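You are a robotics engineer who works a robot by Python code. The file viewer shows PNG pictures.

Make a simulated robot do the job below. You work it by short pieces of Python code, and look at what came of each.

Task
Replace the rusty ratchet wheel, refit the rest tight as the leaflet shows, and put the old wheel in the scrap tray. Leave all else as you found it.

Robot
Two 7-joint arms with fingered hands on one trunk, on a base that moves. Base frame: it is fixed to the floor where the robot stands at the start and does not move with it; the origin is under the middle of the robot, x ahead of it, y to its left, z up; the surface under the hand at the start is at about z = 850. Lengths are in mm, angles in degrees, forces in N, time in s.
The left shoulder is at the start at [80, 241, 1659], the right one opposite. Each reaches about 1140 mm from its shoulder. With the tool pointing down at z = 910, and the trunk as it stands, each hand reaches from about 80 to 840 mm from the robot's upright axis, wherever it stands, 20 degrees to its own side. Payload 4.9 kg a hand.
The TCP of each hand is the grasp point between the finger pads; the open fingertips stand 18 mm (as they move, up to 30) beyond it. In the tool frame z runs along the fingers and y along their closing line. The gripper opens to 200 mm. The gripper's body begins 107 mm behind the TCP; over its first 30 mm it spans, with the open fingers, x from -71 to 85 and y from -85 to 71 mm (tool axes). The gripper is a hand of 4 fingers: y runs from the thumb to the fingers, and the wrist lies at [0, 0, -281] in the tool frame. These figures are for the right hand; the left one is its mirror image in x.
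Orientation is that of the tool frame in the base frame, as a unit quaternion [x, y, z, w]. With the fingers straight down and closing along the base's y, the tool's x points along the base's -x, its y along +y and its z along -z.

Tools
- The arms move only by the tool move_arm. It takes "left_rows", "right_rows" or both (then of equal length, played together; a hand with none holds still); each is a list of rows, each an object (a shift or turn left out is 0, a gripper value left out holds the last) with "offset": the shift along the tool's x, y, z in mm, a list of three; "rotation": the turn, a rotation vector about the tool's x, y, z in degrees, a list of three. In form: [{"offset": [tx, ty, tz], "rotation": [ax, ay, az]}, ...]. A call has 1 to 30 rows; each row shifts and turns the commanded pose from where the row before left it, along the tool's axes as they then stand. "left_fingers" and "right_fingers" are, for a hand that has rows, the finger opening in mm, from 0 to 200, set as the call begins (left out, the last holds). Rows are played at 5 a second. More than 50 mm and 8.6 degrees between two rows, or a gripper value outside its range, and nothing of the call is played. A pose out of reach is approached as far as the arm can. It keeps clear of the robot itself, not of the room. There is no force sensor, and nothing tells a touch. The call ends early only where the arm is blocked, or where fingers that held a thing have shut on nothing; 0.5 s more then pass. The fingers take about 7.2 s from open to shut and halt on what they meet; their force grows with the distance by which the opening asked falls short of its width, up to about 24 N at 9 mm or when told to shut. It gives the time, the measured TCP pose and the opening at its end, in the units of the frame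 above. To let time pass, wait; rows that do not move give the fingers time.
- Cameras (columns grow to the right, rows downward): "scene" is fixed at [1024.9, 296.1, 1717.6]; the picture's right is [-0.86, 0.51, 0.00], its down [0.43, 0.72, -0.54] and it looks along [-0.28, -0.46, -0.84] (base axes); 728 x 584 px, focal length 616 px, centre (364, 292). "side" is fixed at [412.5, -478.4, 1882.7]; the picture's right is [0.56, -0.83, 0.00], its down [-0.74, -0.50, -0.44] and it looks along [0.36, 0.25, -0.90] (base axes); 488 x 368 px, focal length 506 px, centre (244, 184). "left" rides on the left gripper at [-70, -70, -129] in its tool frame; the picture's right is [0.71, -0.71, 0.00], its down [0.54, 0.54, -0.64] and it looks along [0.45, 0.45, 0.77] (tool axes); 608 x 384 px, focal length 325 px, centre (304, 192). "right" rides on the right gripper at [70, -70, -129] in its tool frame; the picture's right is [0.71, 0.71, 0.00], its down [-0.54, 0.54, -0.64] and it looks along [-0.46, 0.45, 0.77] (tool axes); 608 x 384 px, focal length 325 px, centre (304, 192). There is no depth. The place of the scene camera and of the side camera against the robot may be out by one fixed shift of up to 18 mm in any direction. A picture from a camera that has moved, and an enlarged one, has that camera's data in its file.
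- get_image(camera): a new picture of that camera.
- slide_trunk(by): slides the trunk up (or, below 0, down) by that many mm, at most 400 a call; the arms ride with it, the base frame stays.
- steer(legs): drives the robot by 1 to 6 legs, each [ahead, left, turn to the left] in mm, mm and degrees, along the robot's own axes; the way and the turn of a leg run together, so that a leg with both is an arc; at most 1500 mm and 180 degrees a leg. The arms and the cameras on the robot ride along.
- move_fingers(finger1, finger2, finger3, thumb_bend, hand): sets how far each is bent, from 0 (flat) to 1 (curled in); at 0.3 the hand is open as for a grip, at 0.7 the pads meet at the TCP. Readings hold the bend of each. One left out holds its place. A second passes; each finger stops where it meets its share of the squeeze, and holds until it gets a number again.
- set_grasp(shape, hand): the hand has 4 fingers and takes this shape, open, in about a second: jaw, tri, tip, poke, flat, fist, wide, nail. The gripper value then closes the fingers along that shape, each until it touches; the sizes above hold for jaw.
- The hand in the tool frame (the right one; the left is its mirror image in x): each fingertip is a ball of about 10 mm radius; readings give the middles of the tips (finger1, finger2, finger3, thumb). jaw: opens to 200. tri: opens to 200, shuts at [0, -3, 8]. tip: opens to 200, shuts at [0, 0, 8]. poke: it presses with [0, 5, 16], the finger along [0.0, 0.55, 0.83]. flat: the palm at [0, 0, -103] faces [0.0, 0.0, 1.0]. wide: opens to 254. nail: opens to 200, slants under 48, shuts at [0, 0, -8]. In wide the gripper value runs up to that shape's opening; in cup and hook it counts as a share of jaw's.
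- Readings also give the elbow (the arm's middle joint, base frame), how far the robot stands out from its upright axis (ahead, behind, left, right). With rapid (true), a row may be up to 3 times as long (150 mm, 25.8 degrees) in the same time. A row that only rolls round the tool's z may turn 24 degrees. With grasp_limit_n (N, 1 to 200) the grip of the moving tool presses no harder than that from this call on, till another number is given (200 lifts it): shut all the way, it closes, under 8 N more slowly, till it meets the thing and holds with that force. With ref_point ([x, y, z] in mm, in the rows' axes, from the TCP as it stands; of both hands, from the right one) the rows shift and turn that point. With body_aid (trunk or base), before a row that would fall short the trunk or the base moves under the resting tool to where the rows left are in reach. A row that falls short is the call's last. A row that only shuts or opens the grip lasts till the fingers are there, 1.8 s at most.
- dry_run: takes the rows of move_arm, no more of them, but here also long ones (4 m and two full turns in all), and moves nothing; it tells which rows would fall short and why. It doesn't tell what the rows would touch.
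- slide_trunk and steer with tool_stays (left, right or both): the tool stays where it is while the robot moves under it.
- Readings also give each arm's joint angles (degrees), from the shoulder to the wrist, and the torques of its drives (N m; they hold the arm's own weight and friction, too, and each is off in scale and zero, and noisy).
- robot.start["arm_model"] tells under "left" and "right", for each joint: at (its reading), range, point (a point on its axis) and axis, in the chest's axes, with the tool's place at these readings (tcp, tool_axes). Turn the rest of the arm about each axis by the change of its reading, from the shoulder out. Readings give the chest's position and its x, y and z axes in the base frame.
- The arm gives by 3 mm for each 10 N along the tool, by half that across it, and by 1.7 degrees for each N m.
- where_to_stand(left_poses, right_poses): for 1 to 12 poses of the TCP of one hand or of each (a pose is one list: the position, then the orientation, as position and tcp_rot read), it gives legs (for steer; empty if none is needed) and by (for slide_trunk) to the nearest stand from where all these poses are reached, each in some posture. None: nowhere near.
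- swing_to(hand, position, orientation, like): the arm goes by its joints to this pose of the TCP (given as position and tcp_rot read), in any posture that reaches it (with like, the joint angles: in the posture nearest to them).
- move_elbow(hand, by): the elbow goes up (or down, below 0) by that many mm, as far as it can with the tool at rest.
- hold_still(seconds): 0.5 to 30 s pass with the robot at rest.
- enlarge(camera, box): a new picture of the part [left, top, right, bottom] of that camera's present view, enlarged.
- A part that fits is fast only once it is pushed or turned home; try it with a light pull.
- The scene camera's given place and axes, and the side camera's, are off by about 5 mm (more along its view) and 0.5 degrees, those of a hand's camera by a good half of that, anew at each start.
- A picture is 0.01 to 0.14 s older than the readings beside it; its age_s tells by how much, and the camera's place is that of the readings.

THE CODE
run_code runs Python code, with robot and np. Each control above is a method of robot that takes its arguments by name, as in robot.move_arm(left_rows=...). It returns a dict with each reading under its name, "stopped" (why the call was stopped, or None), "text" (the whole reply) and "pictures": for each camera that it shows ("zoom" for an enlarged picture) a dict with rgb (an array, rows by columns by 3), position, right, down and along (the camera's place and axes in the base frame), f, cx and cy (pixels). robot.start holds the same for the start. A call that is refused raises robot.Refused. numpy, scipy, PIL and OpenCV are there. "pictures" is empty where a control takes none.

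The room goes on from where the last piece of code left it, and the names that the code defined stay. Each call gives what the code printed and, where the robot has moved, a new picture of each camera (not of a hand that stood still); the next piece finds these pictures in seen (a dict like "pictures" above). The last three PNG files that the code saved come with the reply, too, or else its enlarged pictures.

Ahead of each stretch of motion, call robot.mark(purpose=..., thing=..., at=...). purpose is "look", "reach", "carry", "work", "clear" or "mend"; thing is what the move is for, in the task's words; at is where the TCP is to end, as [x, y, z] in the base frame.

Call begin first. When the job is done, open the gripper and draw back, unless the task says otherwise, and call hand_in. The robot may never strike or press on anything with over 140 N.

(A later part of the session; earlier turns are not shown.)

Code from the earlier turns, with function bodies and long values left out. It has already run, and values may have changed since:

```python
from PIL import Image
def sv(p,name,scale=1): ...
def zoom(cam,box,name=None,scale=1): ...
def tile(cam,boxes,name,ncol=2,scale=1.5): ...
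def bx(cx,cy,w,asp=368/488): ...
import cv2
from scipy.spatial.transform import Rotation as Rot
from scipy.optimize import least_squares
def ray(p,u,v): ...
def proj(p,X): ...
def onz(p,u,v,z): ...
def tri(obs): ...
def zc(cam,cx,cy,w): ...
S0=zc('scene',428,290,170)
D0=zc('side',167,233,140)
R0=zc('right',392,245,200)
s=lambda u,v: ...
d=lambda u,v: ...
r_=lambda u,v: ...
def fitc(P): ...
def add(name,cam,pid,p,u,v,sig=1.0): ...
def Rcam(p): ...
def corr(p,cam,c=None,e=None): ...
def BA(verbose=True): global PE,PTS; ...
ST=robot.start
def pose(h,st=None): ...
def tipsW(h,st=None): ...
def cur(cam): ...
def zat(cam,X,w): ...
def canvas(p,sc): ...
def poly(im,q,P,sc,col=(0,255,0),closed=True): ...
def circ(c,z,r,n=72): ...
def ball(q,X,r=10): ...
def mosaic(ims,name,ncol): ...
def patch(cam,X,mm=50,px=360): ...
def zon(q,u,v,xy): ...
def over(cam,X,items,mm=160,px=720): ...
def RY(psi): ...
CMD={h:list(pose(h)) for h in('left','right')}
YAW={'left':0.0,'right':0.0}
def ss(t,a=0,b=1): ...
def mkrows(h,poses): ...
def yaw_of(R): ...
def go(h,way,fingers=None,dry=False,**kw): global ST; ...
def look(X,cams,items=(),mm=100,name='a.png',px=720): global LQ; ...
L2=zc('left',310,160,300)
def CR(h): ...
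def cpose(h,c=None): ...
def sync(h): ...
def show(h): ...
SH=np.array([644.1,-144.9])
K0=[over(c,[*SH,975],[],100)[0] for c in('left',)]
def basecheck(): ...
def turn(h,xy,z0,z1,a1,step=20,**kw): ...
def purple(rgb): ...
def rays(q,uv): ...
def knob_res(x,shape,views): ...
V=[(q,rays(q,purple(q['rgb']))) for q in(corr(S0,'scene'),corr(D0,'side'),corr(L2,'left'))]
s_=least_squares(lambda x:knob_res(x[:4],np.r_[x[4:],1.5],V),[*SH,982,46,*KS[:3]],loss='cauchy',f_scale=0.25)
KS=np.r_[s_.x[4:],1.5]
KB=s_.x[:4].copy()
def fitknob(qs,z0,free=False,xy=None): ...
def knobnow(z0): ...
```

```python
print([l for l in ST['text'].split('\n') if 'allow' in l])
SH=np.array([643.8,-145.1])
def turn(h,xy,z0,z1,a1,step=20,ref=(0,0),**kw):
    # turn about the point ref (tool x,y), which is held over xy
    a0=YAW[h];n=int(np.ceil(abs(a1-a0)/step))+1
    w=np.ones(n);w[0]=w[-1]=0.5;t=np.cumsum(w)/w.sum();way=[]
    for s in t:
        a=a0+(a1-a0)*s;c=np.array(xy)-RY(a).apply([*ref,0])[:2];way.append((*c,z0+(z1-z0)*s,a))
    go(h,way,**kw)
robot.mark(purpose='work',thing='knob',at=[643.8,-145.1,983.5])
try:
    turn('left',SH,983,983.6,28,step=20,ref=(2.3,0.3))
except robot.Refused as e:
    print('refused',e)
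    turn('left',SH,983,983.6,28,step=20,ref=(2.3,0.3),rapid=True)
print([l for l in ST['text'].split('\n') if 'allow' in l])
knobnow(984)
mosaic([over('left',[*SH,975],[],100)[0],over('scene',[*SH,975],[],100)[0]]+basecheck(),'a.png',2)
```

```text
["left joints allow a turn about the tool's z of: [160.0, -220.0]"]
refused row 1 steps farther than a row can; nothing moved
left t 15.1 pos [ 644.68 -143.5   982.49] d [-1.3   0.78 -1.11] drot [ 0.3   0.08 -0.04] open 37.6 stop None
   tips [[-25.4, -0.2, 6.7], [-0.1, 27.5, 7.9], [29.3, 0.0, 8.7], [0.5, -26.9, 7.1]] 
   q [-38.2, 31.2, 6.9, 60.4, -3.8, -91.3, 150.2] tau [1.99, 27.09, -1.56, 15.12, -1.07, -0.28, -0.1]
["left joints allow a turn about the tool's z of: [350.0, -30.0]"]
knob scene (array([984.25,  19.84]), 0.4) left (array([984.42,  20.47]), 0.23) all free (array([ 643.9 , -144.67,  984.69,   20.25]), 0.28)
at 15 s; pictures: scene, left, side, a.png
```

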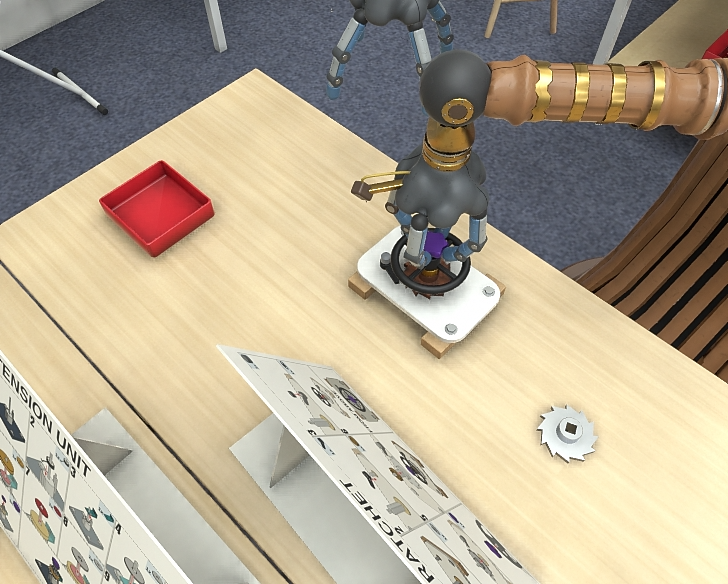

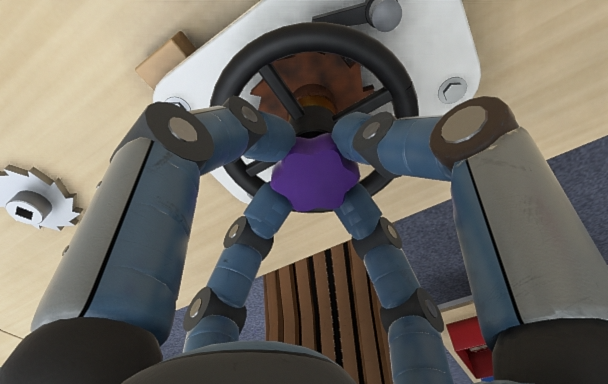

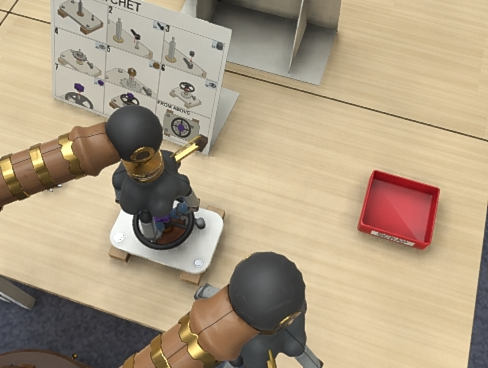

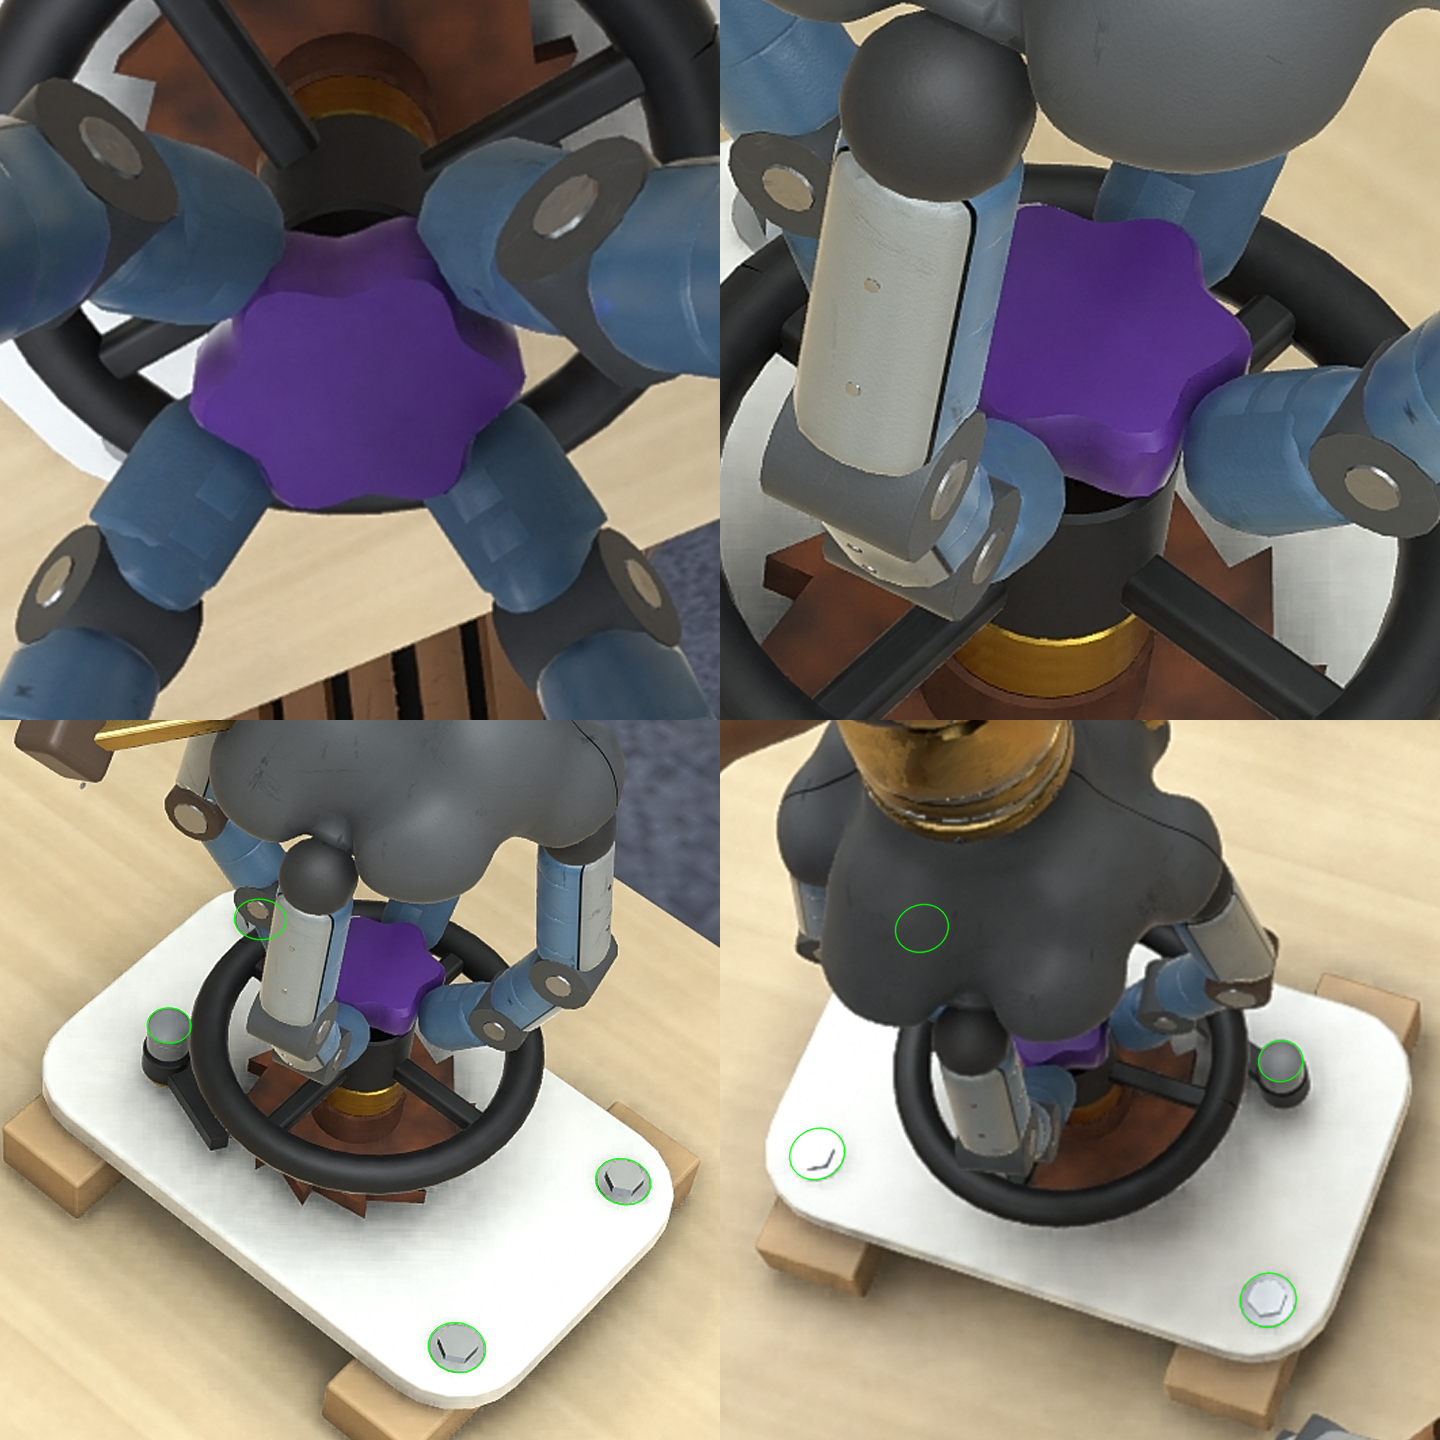

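```python
turn('left',SH,983.6,985.5,44,step=8,ref=(2.3,0.3))
knobnow(984)
mosaic([over('left',[*SH,975],[],100)[0],over('scene',[*SH,975],[],100)[0]],'a.png',2)
```

```text
left t 16.1 pos [ 645.32 -144.59  982.41] d [-0.35 -0.88 -3.09] drot [-0.03  0.18  0.21] open 37.6 stop None
   tips [[-25.4, -0.2, 6.7], [-0.1, 27.5, 7.9], [29.3, 0.0, 8.7], [-0.5, -27.3, 8.7]] 
   q [-40.0, 31.0, 10.1, 60.9, -5.2, -91.4, 165.3] tau [1.65, 28.96, -0.96, 16.92, -1.36, -0.61, -0.11]
knob scene (array([984.36,  36.75]), 0.36) left (array([982.48,  37.12]), 0.27) all free (array([ 642.91, -145.76,  981.71,   36.48]), 0.29)
at 16 s; pictures: scene, left, side, a.png
```

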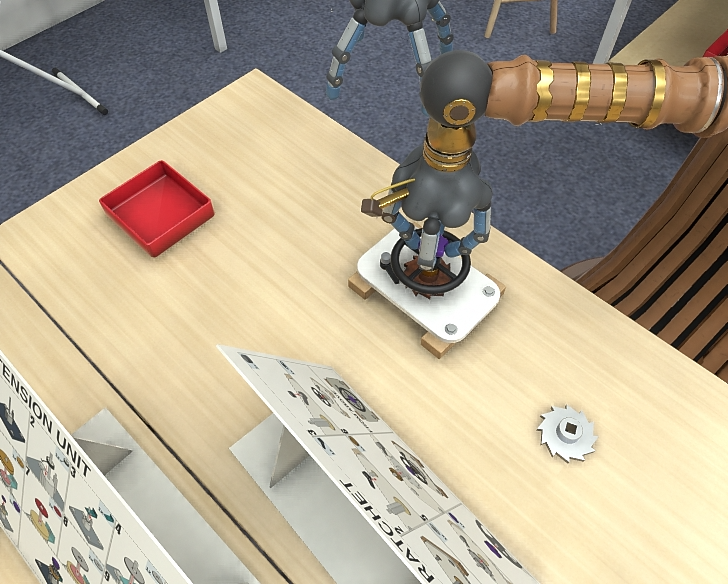

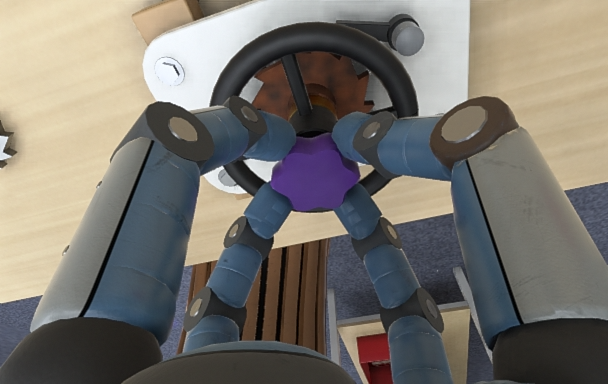

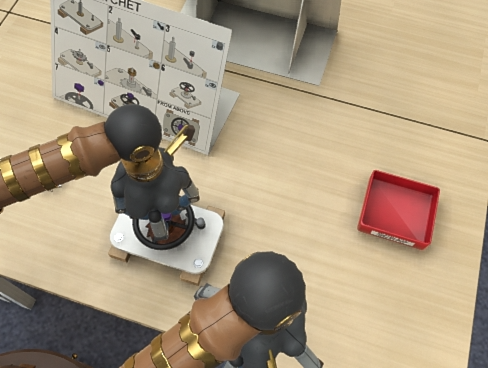

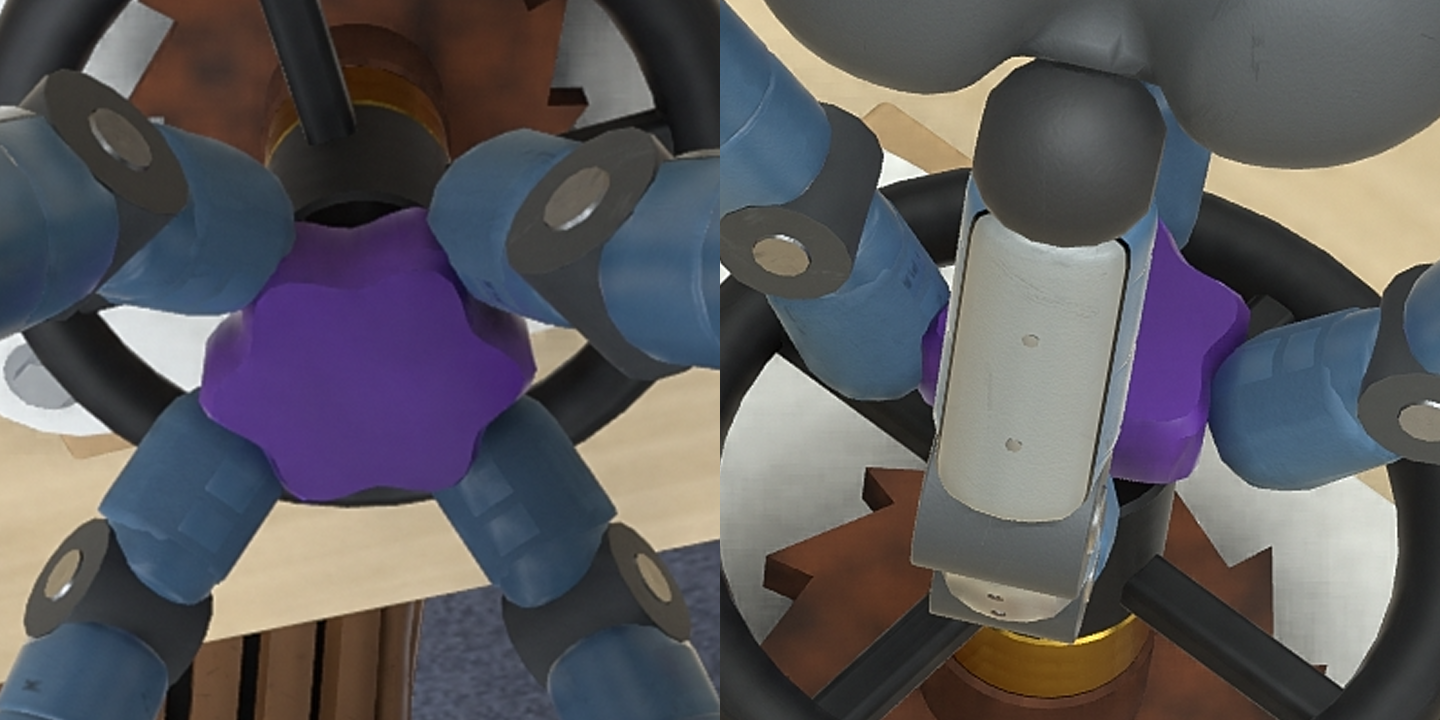

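```python
def apose(h):
    p,R=cpose(h);p2,R2=pose(h);return (p+p2)/2,Rot.concatenate([R,R2]).mean()
def show(h):
    p,R=apose(h);print(h,'t',ST['clock'],'pos',p,'d',p-CMD[h][0],'drot',(R*CMD[h][1].inv()).as_rotvec(degrees=True),'open',ST[h+'_opening'],'stop',ST['stopped'])
    print('   tips',ST[h+'_fingertips'],'\n   q',ST[h+'_joint angles'],'tau',ST[h+'_joint torques'])
def here(h): return (*CMD[h][0],YAW[h],CMD[h][1])
def grip(h,w,**kw): go(h,[here(h)],fingers=w,**kw)
SC=np.array([644.6,-145.1])  # commanded place that puts the left TCP on the shaft
robot.mark(purpose='reach',thing='knob',at=[644,-145,985])
grip('left',56)
turn('left',SC,985.5,985.3,-290,step=23,rapid=True)
grip('left',0,grasp_limit_n=14)
robot.mark(purpose='work',thing='knob',at=[644,-145,987])
T=np.array(ST['left_fingertips']);ref=((T[0,0]+T[2,0])/2,(T[1,1]+T[3,1])/2);print(ref)
turn('left',SC,985.5,988,44,step=22,ref=ref,rapid=True)
knobnow(985)
mosaic([over('left',[*SH,975],[],100)[0],over('scene',[*SH,975],[],100)[0]]+basecheck(),'a.png',2)
```

```text
left t 17.4 pos [ 645.11 -143.22  986.38] d [-0.56  0.5   0.88] drot [0.07 0.12 0.15] open 57.3 stop None
   tips [[-36.1, 0.6, 8.3], [0.4, 37.6, 7.8], [39.0, 0.5, 7.8], [0.1, -38.2, 8.1]] 
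   q [-39.9, 31.1, 10.1, 61.1, -5.2, -91.7, 165.2] tau [0.35, 26.45, -2.03, 13.81, -0.07, 0.0, -0.12]
left t 21.2 pos [ 643.87 -144.42  985.02] d [-0.73  0.68 -0.28] drot [ 0.08 -0.08 -0.31] open 57.1 stop None
   tips [[-36.1, 0.6, 8.3], [0.4, 37.6, 7.8], [38.1, 0.5, 8.0], [0.1, -36.6, 8.2]] 
   q [-7.2, 38.7, -53.9, 61.4, 30.2, -86.9, -147.8] tau [0.22, 25.51, 6.36, 11.82, -0.23, -0.07, -0.05]
left t 22.9 pos [ 642.97 -143.72  984.61] d [-1.63  1.38 -0.69] drot [-0.02 -0.03 -0.11] open 38.7 stop None
   tips [[-26.3, -0.2, 8.1], [0.5, 27.8, 7.2], [29.2, 0.3, 8.4], [-0.2, -28.3, 8.0]] 
   q [-7.3, 38.7, -53.9, 61.3, 30.2, -86.8, -147.6] tau [1.19, 27.25, 6.75, 12.3, -0.85, 0.15, -0.12]
(np.float64(1.4499999999999993), np.float64(-0.25))
left t 26.8 pos [ 643.81 -145.35  986.7 ] d [-1.66 -1.43 -1.3 ] drot [-0.11  0.2   0.36] open 37.0 stop None
   tips [[-26.3, -0.2, 8.1], [0.8, 28.0, 8.0], [28.9, 0.1, 9.1], [-0.2, -28.3, 8.0]] 
   q [-40.5, 31.0, 10.9, 61.6, -5.4, -91.8, 165.3] tau [1.93, 30.88, -1.52, 17.45, -1.34, 0.68, -0.19]
knob scene (array([985.47,   8.39]), 0.29) left (array([984.96,   8.55]), 0.17) all free (array([ 642.27, -146.35,  983.1 ,    9.03]), 0.33)
at 27 s; pictures: scene, left, side, a.png
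```

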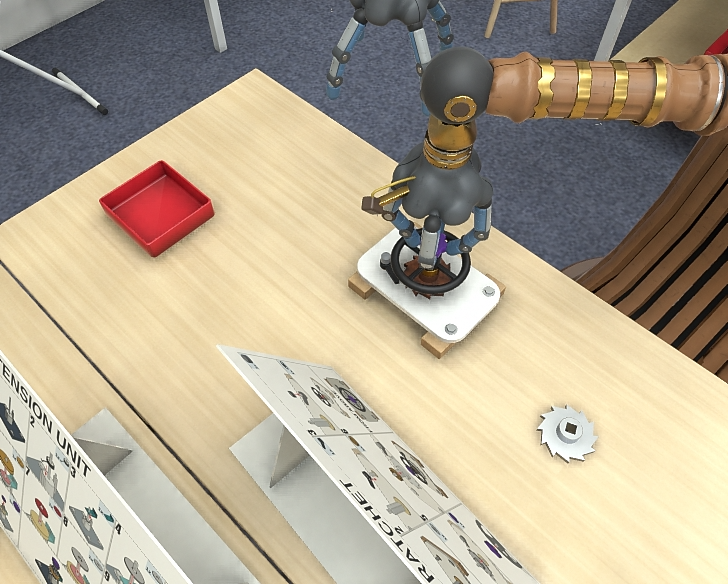

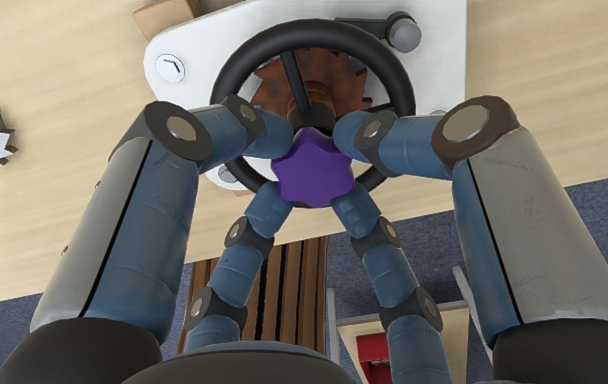

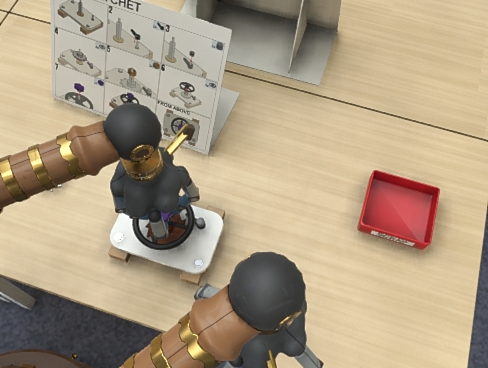

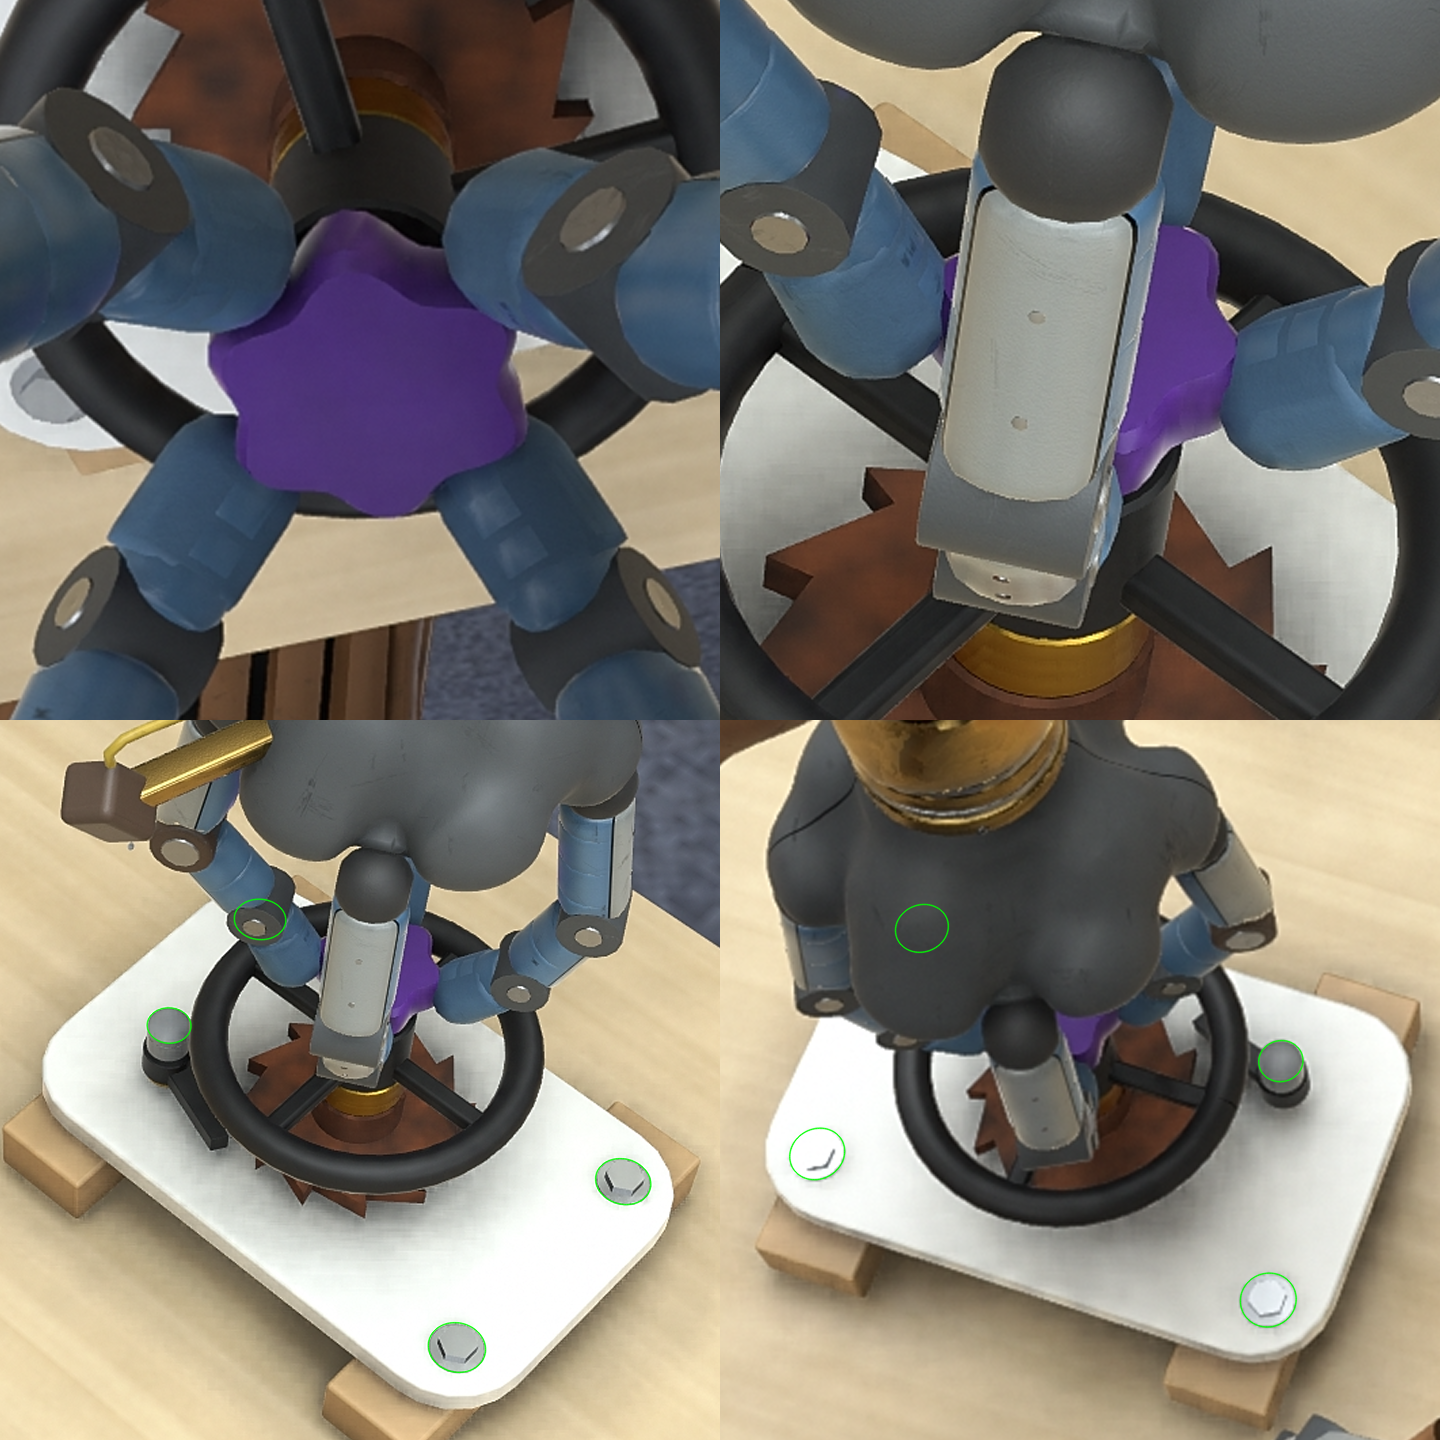

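```python
SC=np.array([643.7,-145.2])
def stroke(z):
    robot.mark(purpose='reach',thing='knob',at=[644,-145,z])
    grip('left',56)
    turn('left',SC,CMD['left'][0][2],z,-290,step=23,rapid=True)
    grip('left',0,grasp_limit_n=18)
    robot.mark(purpose='work',thing='knob',at=[644,-145,z+2.4])
    T=np.array(ST['left_fingertips']);ref=((T[0,0]+T[2,0])/2,(T[1,1]+T[3,1])/2);print(ref)
    turn('left',SC,z+0.3,z+2.4,44,step=22,ref=ref,rapid=True)
    knobnow(z+1)
    mosaic([over('left',[*SH,975],[],100)[0],over('scene',[*SH,975],[],100)[0]],'a.png',2)
stroke(985.7)
```

```text
left t 28.0 pos [ 644.58 -143.16  989.29] d [-0.88  0.75  1.29] drot [-0.17 -0.13  0.15] open 55.7 stop None
   tips [[-37.2, 0.1, 7.7], [0.2, 38.0, 7.7], [38.4, 0.0, 7.8], [0.9, -36.1, 7.9]] 
   q [-40.4, 30.9, 10.8, 62.1, -5.5, -92.0, 165.1] tau [0.73, 25.87, -2.3, 13.77, 0.03, -0.04, -0.16]
left t 31.8 pos [ 643.19 -145.33  986.34] d [-0.51 -0.13  0.64] drot [ 0.27 -0.01 -0.11] open 55.3 stop None
   tips [[-37.2, 0.1, 7.7], [0.2, 38.0, 7.7], [38.4, 0.0, 7.8], [0.9, -36.1, 7.9]] 
   q [-7.0, 39.1, -54.8, 61.4, 30.7, -87.0, -147.1] tau [0.98, 25.84, 6.28, 12.07, -0.27, -0.03, -0.03]
left t 33.5 pos [ 643.27 -145.32  986.68] d [-0.43 -0.12  0.98] drot [ 0.18 -0.01  0.08] open 36.7 stop None
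   tips [[-28.3, -0.1, 7.2], [-0.6, 27.8, 8.4], [28.3, -0.4, 8.3], [0.3, -28.0, 8.1]] 
   q [-7.0, 39.1, -54.8, 61.5, 30.7, -87.0, -146.9] tau [0.74, 26.32, 5.89, 12.14, -0.18, -0.18, -0.2]
(np.float64(0.0), np.float64(-0.09999999999999964))
left t 37.3 pos [ 642.86 -144.44  986.61] d [-0.77  0.69 -1.49] drot [ 0.11 -0.    0.35] open 36.8 stop None
   tips [[-28.3, -0.1, 7.2], [0.0, 27.9, 8.0], [28.2, -0.8, 8.2], [0.3, -28.0, 8.1]] 
   q [-39.9, 30.9, 9.5, 61.8, -5.0, -92.1, 165.9] tau [0.46, 26.41, -1.87, 14.67, -0.15, -0.47, -0.16]
knob scene (array([986.49,  42.22]), 0.4) left (array([984.2 ,  40.72]), 0.29) all free (array([ 643.71, -144.58,  984.42,   41.37]), 0.26)
at 37 s; pictures: scene, side, a.png
```

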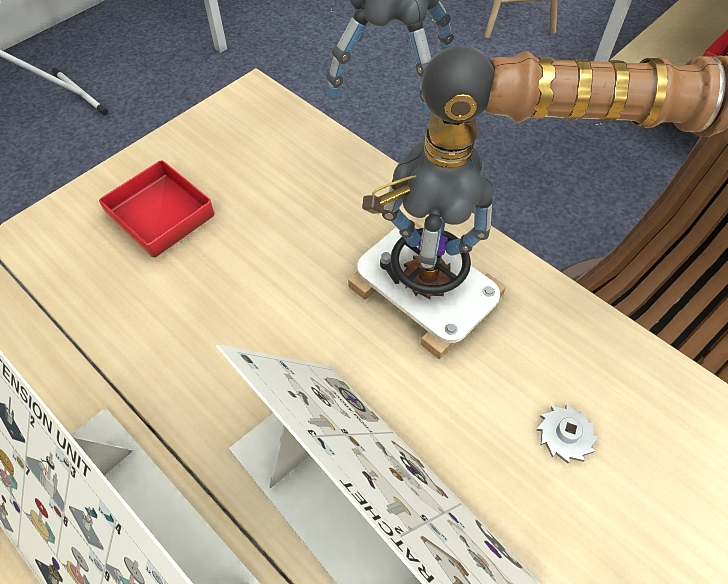

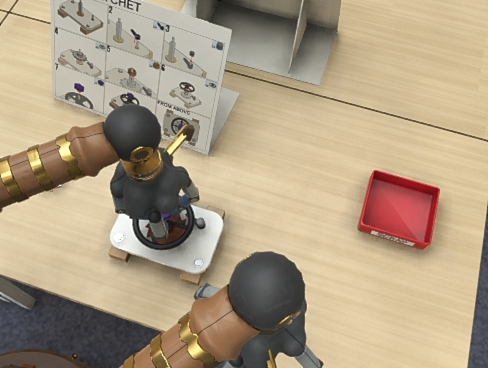

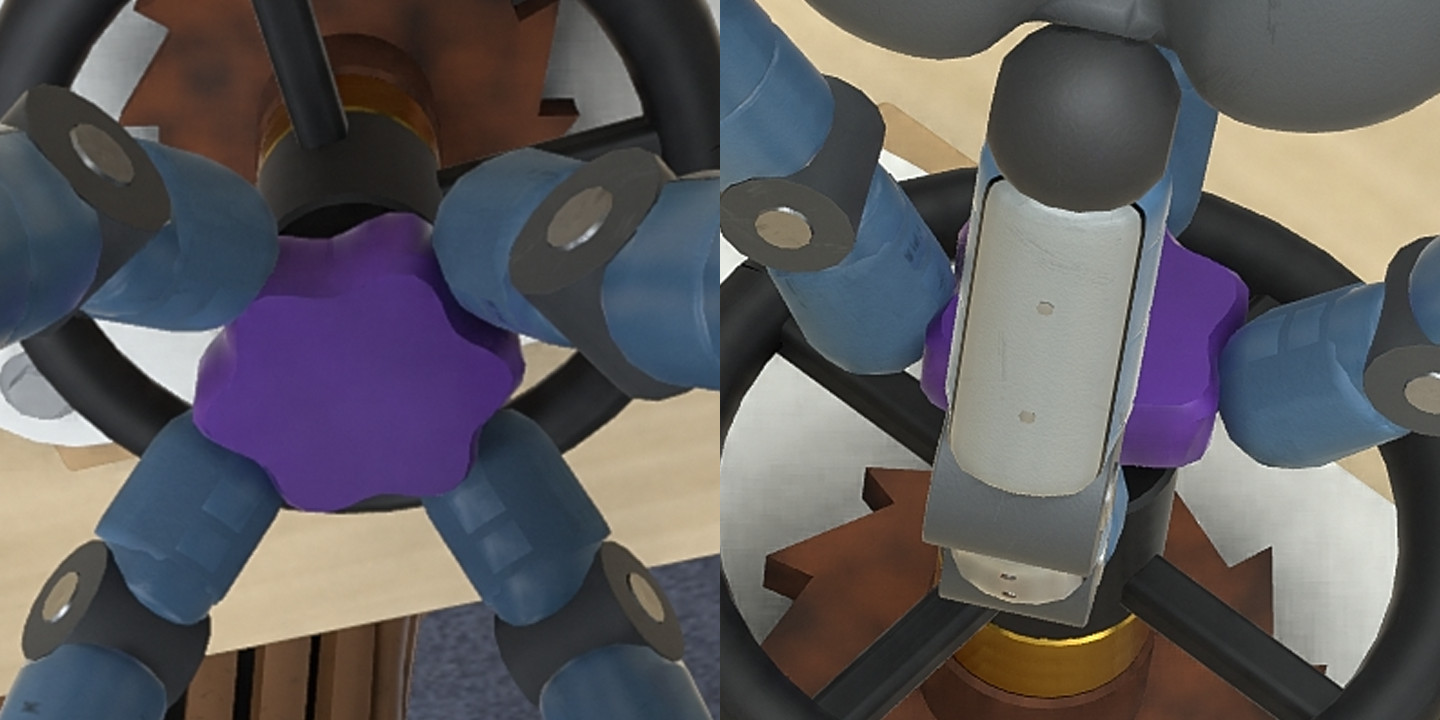

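```python
go('left',[(*CMD['left'][0][:2],990.1,44)])
knobnow(988)
mosaic([over('left',[*SH,975],[],100)[0],over('scene',[*SH,975],[],100)[0]],'a.png',2)
```

```text
left t 37.9 pos [ 642.59 -144.63  988.08] d [-1.04  0.5  -2.02] drot [0.18 0.03 0.01] open 36.6 stop None
   tips [[-28.3, -0.1, 7.2], [0.0, 27.9, 8.0], [28.8, -1.2, 9.3], [-0.1, -29.3, 7.7]] 
   q [-39.9, 30.7, 9.4, 62.1, -4.9, -92.2, 165.5] tau [1.16, 28.88, -1.97, 16.5, -0.56, -0.43, -0.12]
knob scene (array([986.56,  42.93]), 0.43) left (array([987.04,  42.36]), 0.26) all free (array([ 643.13, -145.29,  986.24,   42.1 ]), 0.33)
at 38 s; pictures: scene, side, a.png
```

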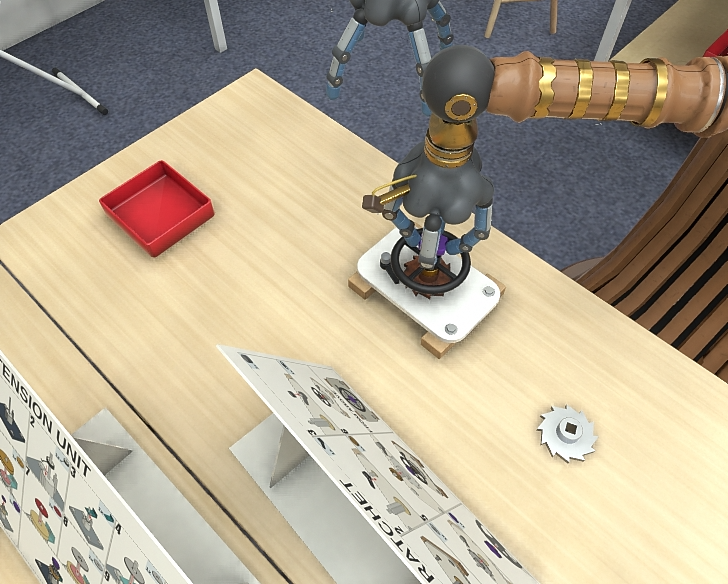

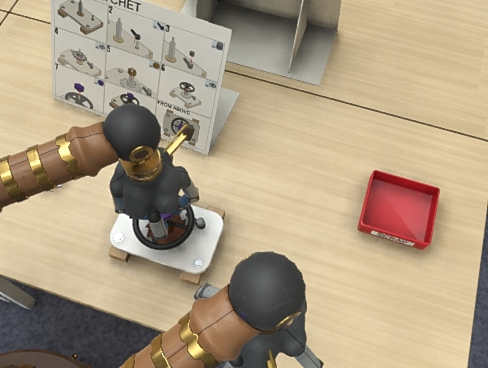

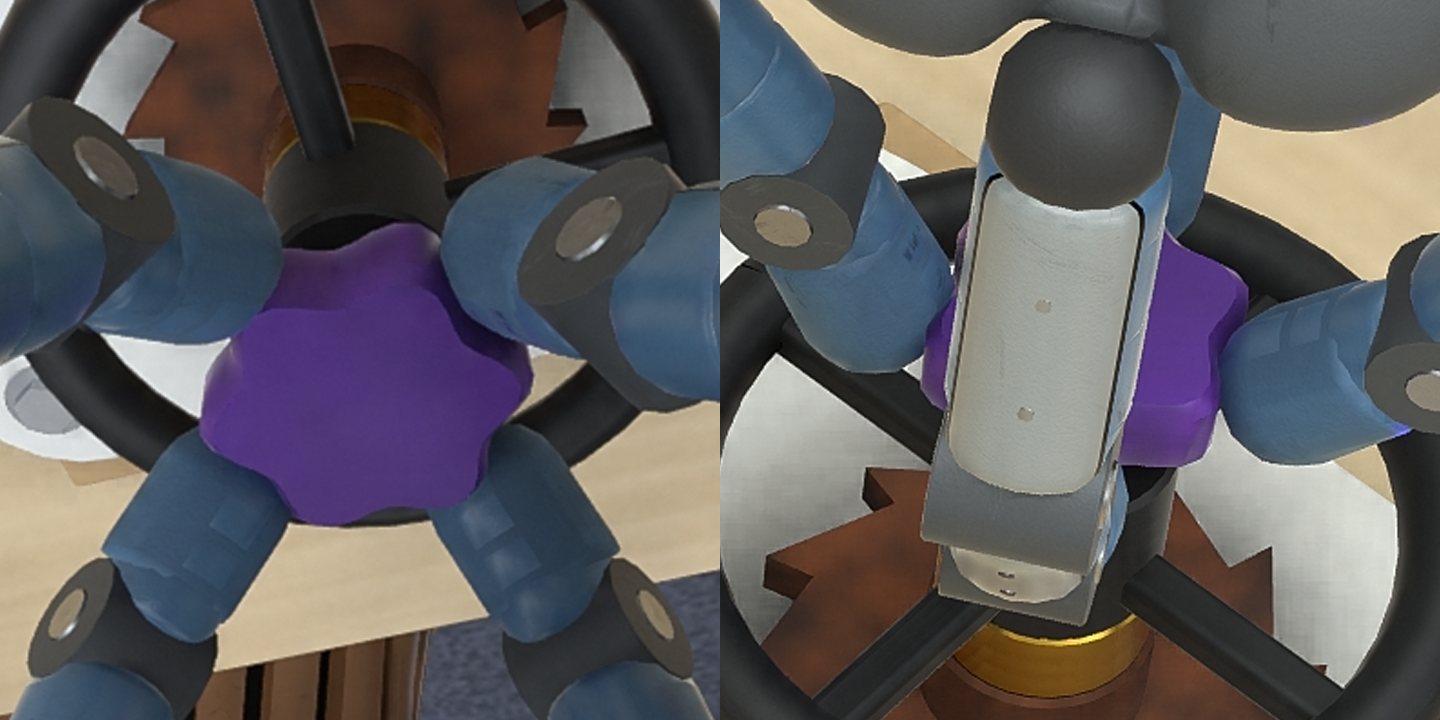

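```python
def stroke(z):
    robot.mark(purpose='reach',thing='knob',at=[644,-145,z])
    grip('left',56)
    turn('left',SC,CMD['left'][0][2],z,-290,step=23,rapid=True)
    grip('left',0,grasp_limit_n=18)
    robot.mark(purpose='work',thing='knob',at=[644,-145,z+4])
    T=np.array(ST['left_fingertips']);ref=((T[0,0]+T[2,0])/2,(T[1,1]+T[3,1])/2);print(ref)
    turn('left',SC,z+0.3,z+4,44,step=22,ref=ref,rapid=True)
    knobnow(z+1)
    mosaic([over('left',[*SH,975],[],100)[0],over('scene',[*SH,975],[],100)[0]],'a.png',2)
stroke(986.7)
```

```text
left t 39.1 pos [ 643.14 -144.36  990.2 ] d [-0.49  0.77  0.1 ] drot [ 0.23 -0.07 -0.03] open 56.4 stop None
   tips [[-37.3, 0.5, 8.1], [0.4, 37.9, 7.6], [37.9, -1.4, 8.7], [-0.1, -38.2, 8.0]] 
   q [-39.9, 30.8, 9.4, 62.3, -5.1, -92.5, 165.6] tau [0.27, 26.37, -1.76, 14.52, -0.03, -0.07, -0.12]
left t 42.7 pos [ 643.69 -144.44  987.59] d [-0.01  0.76  0.89] drot [ 0.41 -0.11 -0.29] open 56.6 stop None
   tips [[-37.8, 0.4, 7.9], [0.4, 37.9, 7.6], [37.9, -1.4, 8.7], [-0.1, -38.2, 8.0]] 
   q [-7.1, 39.1, -54.6, 61.5, 30.6, -87.3, -147.3] tau [0.32, 25.8, 6.25, 11.61, 0.01, -0.03, -0.03]
left t 44.2 pos [ 644.   -145.2   986.68] d [ 0.3  -0.   -0.02] drot [ 0.32 -0.    0.03] open 38.8 stop None
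   tips [[-27.8, -0.2, 8.2], [0.2, 28.0, 7.9], [28.8, -0.9, 7.1], [-0.7, -28.2, 7.6]] 
   q [-7.1, 39.1, -54.5, 61.5, 30.6, -87.2, -147.1] tau [0.86, 25.55, 5.6, 12.13, -0.07, -0.31, -0.07]
(np.float64(0.5), np.float64(-0.09999999999999964))
left t 48.1 pos [ 643.75 -144.95  988.68] d [-0.24 -0.17 -2.02] drot [-0.22  0.08  0.38] open 38.3 stop None
   tips [[-26.4, -0.3, 8.5], [0.7, 28.2, 6.7], [28.8, -0.9, 7.1], [-0.7, -28.2, 7.6]] 
   q [-40.0, 30.8, 9.9, 62.0, -4.9, -92.1, 165.6] tau [1.49, 28.62, -1.61, 16.53, -0.78, -0.18, -0.13]
knob scene (array([988.  ,  18.07]), 0.24) left (array([987.99,  18.37]), 0.31) all free (array([ 642.75, -145.52,  986.74,   18.26]), 0.26)
at 48 s; pictures: scene, side, a.png
```

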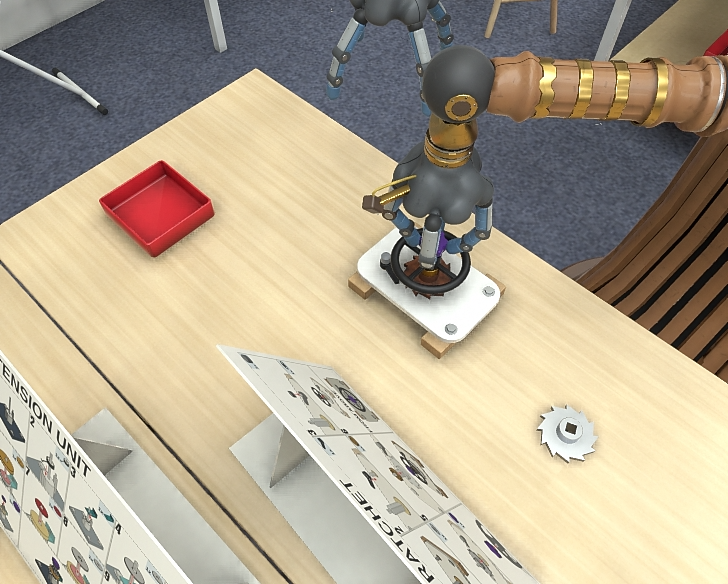

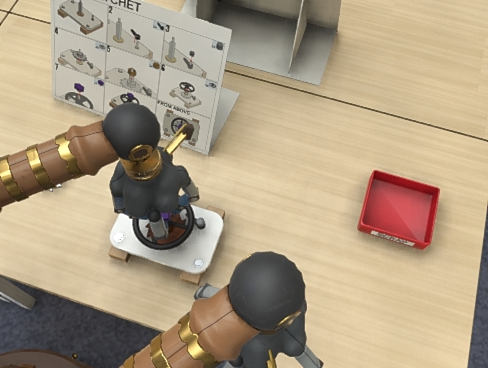

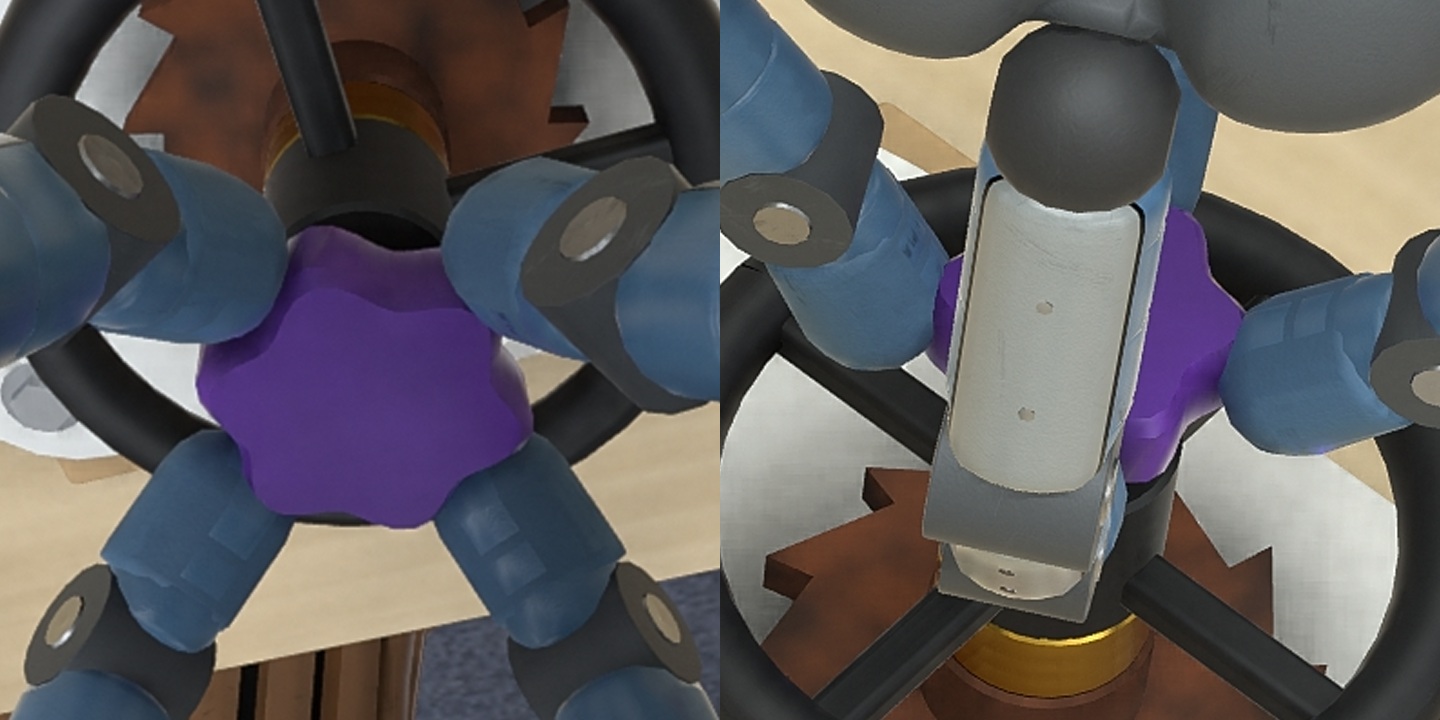

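```python
TOT=1292;z=987.9
for i in range(3):
    stroke(z);TOT+=334
    tq=ST['left_joint torques'];kz=fitknob([corr(patch('scene',np.array([*SH,z-6]),80,560),'scene')],z+2)[0][0]
    exp=983.5+TOT/360*1.25;print('== total',TOT,'knob',kz,'expected',exp,'pull',tq[1]+tq[3])
    if kz>exp+0.9 or tq[1]+tq[3]<43.3 or ST['stopped']: break
    z+=1.16
```

```text
left t 49.2 pos [ 642.95 -145.5   990.56] d [-1.04 -0.72 -0.14] drot [-0.13  0.13  0.05] open 57.1 stop None
   tips [[-36.9, 0.1, 7.0], [0.1, 36.8, 8.5], [37.5, -0.4, 8.1], [0.5, -36.7, 8.5]] 
   q [-40.0, 30.9, 9.8, 62.1, -4.9, -92.4, 165.5] tau [0.64, 26.31, -1.74, 14.01, -0.03, -0.06, -0.07]
left t 52.9 pos [ 643.62 -144.22  988.1 ] d [-0.08  0.98  0.2 ] drot [ 0.38 -0.11 -0.03] open 57.1 stop None
   tips [[-36.9, 0.1, 7.0], [0.1, 36.8, 8.5], [37.5, -0.4, 8.1], [0.5, -36.7, 8.5]] 
   q [-7.2, 39.0, -54.4, 61.6, 30.4, -87.4, -147.1] tau [0.38, 25.88, 6.07, 11.74, 0.01, 0.01, -0.07]
left t 54.6 pos [ 643.63 -145.24  987.23] d [-0.07 -0.04 -0.67] drot [ 0.36 -0.1   0.21] open 39.4 stop None
   tips [[-27.1, 0.3, 7.8], [-0.1, 28.1, 7.3], [30.0, -0.5, 7.6], [-0.1, -27.8, 7.8]] 
   q [-7.1, 38.9, -54.3, 61.7, 30.4, -87.3, -147.0] tau [0.4, 26.24, 6.18, 12.33, 0.03, -0.06, -0.12]
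(np.float64(1.4499999999999993), np.float64(0.15000000000000036))
left t 58.5 pos [ 643.73 -144.18  991.54] d [-1.12  0.12 -0.36] drot [ 0.18 -0.04  0.37] open 39.6 stop None
   tips [[-27.2, 1.3, 8.0], [0.0, 27.9, 7.4], [29.1, -0.5, 6.7], [-0.1, -27.8, 7.8]] 
   q [-40.2, 31.0, 10.1, 62.3, -5.4, -92.7, 165.5] tau [0.86, 26.85, -1.94, 13.94, -0.26, -0.09, -0.12]
knob scene (array([990.74,  55.68]), 0.32) left (array([992.09,  53.13]), 0.27) all free (array([ 643.49, -144.47,  991.93,   54.38]), 0.35)
== total 1626 knob 990.7462669254934 expected 989.1458333333334 pull 40.79
at 58 s; pictures: scene, side, a.png
```

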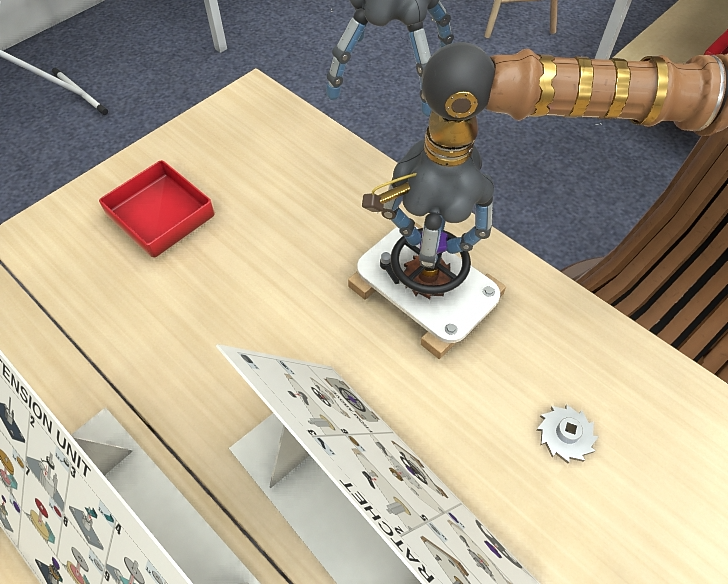

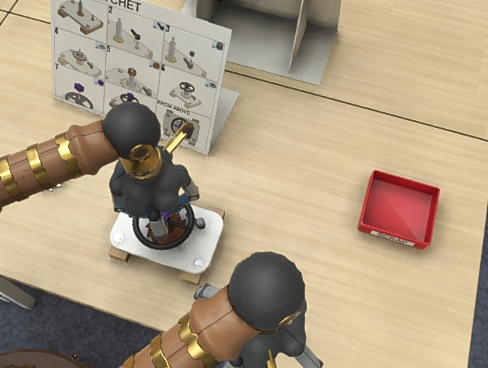

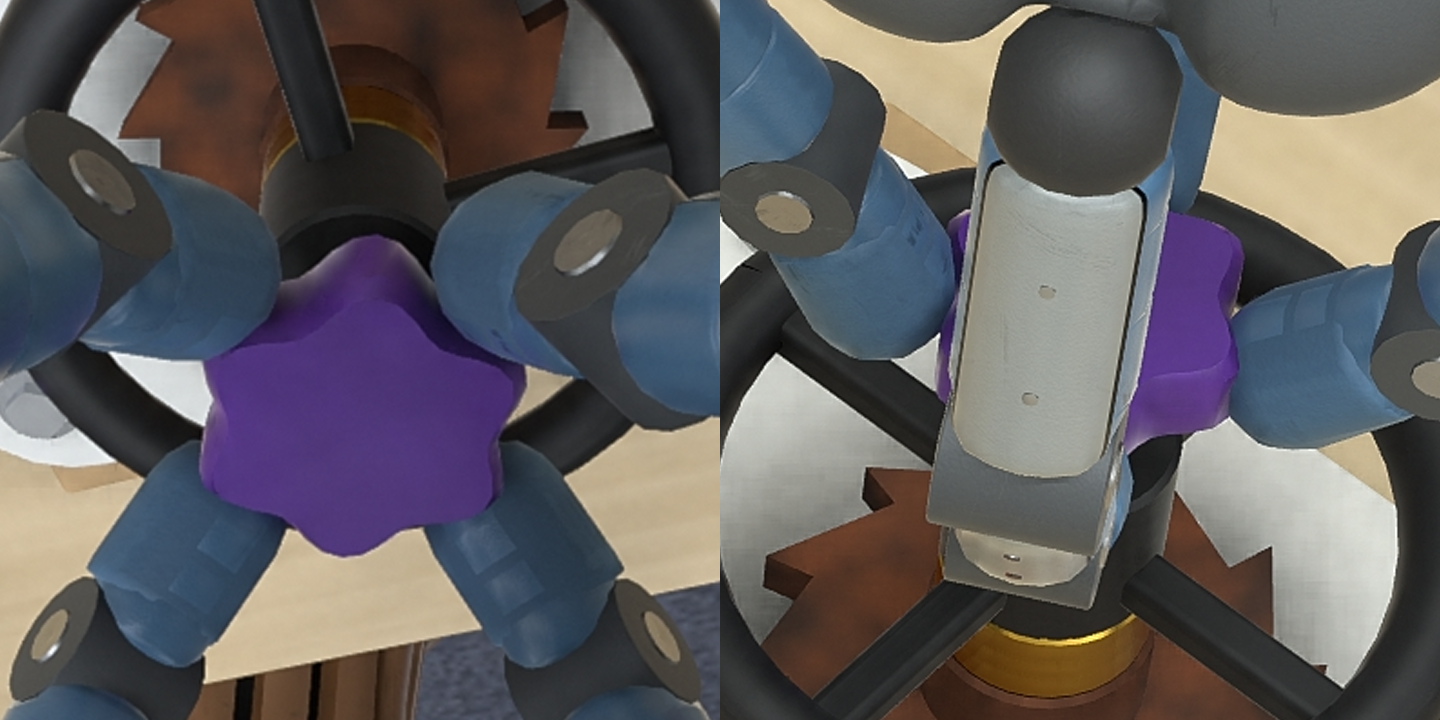

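```python
KNOB_FREE=dict(cmd=[CMD['left'][0].copy(),CMD['left'][1]],meas=apose('left'),st=ST,pic=zc('left',312,160,200),spic=zc('scene',432,255,121))
qS=corr(S0,'scene');qD=corr(D0,'side');qR=corr(R0,'right')
def dirv(a): return np.array([np.cos(np.radians(a)),np.sin(np.radians(a))])
def onplane(q,u,v,a):
    o,d=ray(q,u,v);n=np.r_[dirv(a+90),0];P=o+d*((np.r_[SH,0]-o)@n)/(d@n);return round((P[:2]-SH)@dirv(a),1),round(P[2],1)
print('spoke top r,z',onplane(qS,826/2,370/2,105.9),onplane(qS,962/2,470/2,105.9),onplane(qS,692/2,372/2,15.9),onplane(qS,575/2,475/2,15.9),onplane(qD,780/3,440/3,-74.1),onplane(qD,938/3,485/3,-74.1))
print('rim centre',tri([(qS,751/2,335/2),(qD,696/3,428/3)]),np.linalg.norm(onz(qS,406/2,335/2,940)-onz(qS,1097/2,345/2,940)))
qd=cur('side');qs=cur('scene')
cs=[(157+(388-364)*140/728,208+(630-876)*140/728),(157+(642-364)*140/728,208+(833-876)*140/728),(157+(316-364)*140/728,208+(1066-876)*140/728),(157+(64-364)*140/728,208+(835-876)*140/728)]
f_=lambda u,v:(400+(u-366)*120/732,210+(v-276)*120/732)
cd=[f_(1283,483),f_(860,362),f_(938,33),f_(1338,142)]
TR=np.array([tri([(qs,*a),(qd,*b)])[0] for a,b in zip(cs,cd)]);print(TR,TR.mean(0))
im=canvas(qs,2)
for c,r in(((690,-370),64),((580,-385),16)): poly(im,qs,circ(c,851,r),2)
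Image.fromarray(im).save('a.png')
```

```text
spoke top r,z (np.float64(17.6), np.float64(941.6)) (np.float64(49.1), np.float64(941.4)) (np.float64(16.5), np.float64(940.7)) (np.float64(48.7), np.float64(941.9)) (np.float64(17.5), np.float64(940.6)) (np.float64(50.1), np.float64(943.4))
rim centre (array([ 642.94, -145.15,  934.87]), [0.11, 0.11]) 125.4749512331736
[[ 974.15 -746.36  882.56]
 [ 936.31 -609.23  878.19]
 [1075.65 -585.81  862.9 ]
 [1112.93 -724.88  869.11]] [1024.76 -666.57  873.19]
at 58 s; pictures: a.png
```

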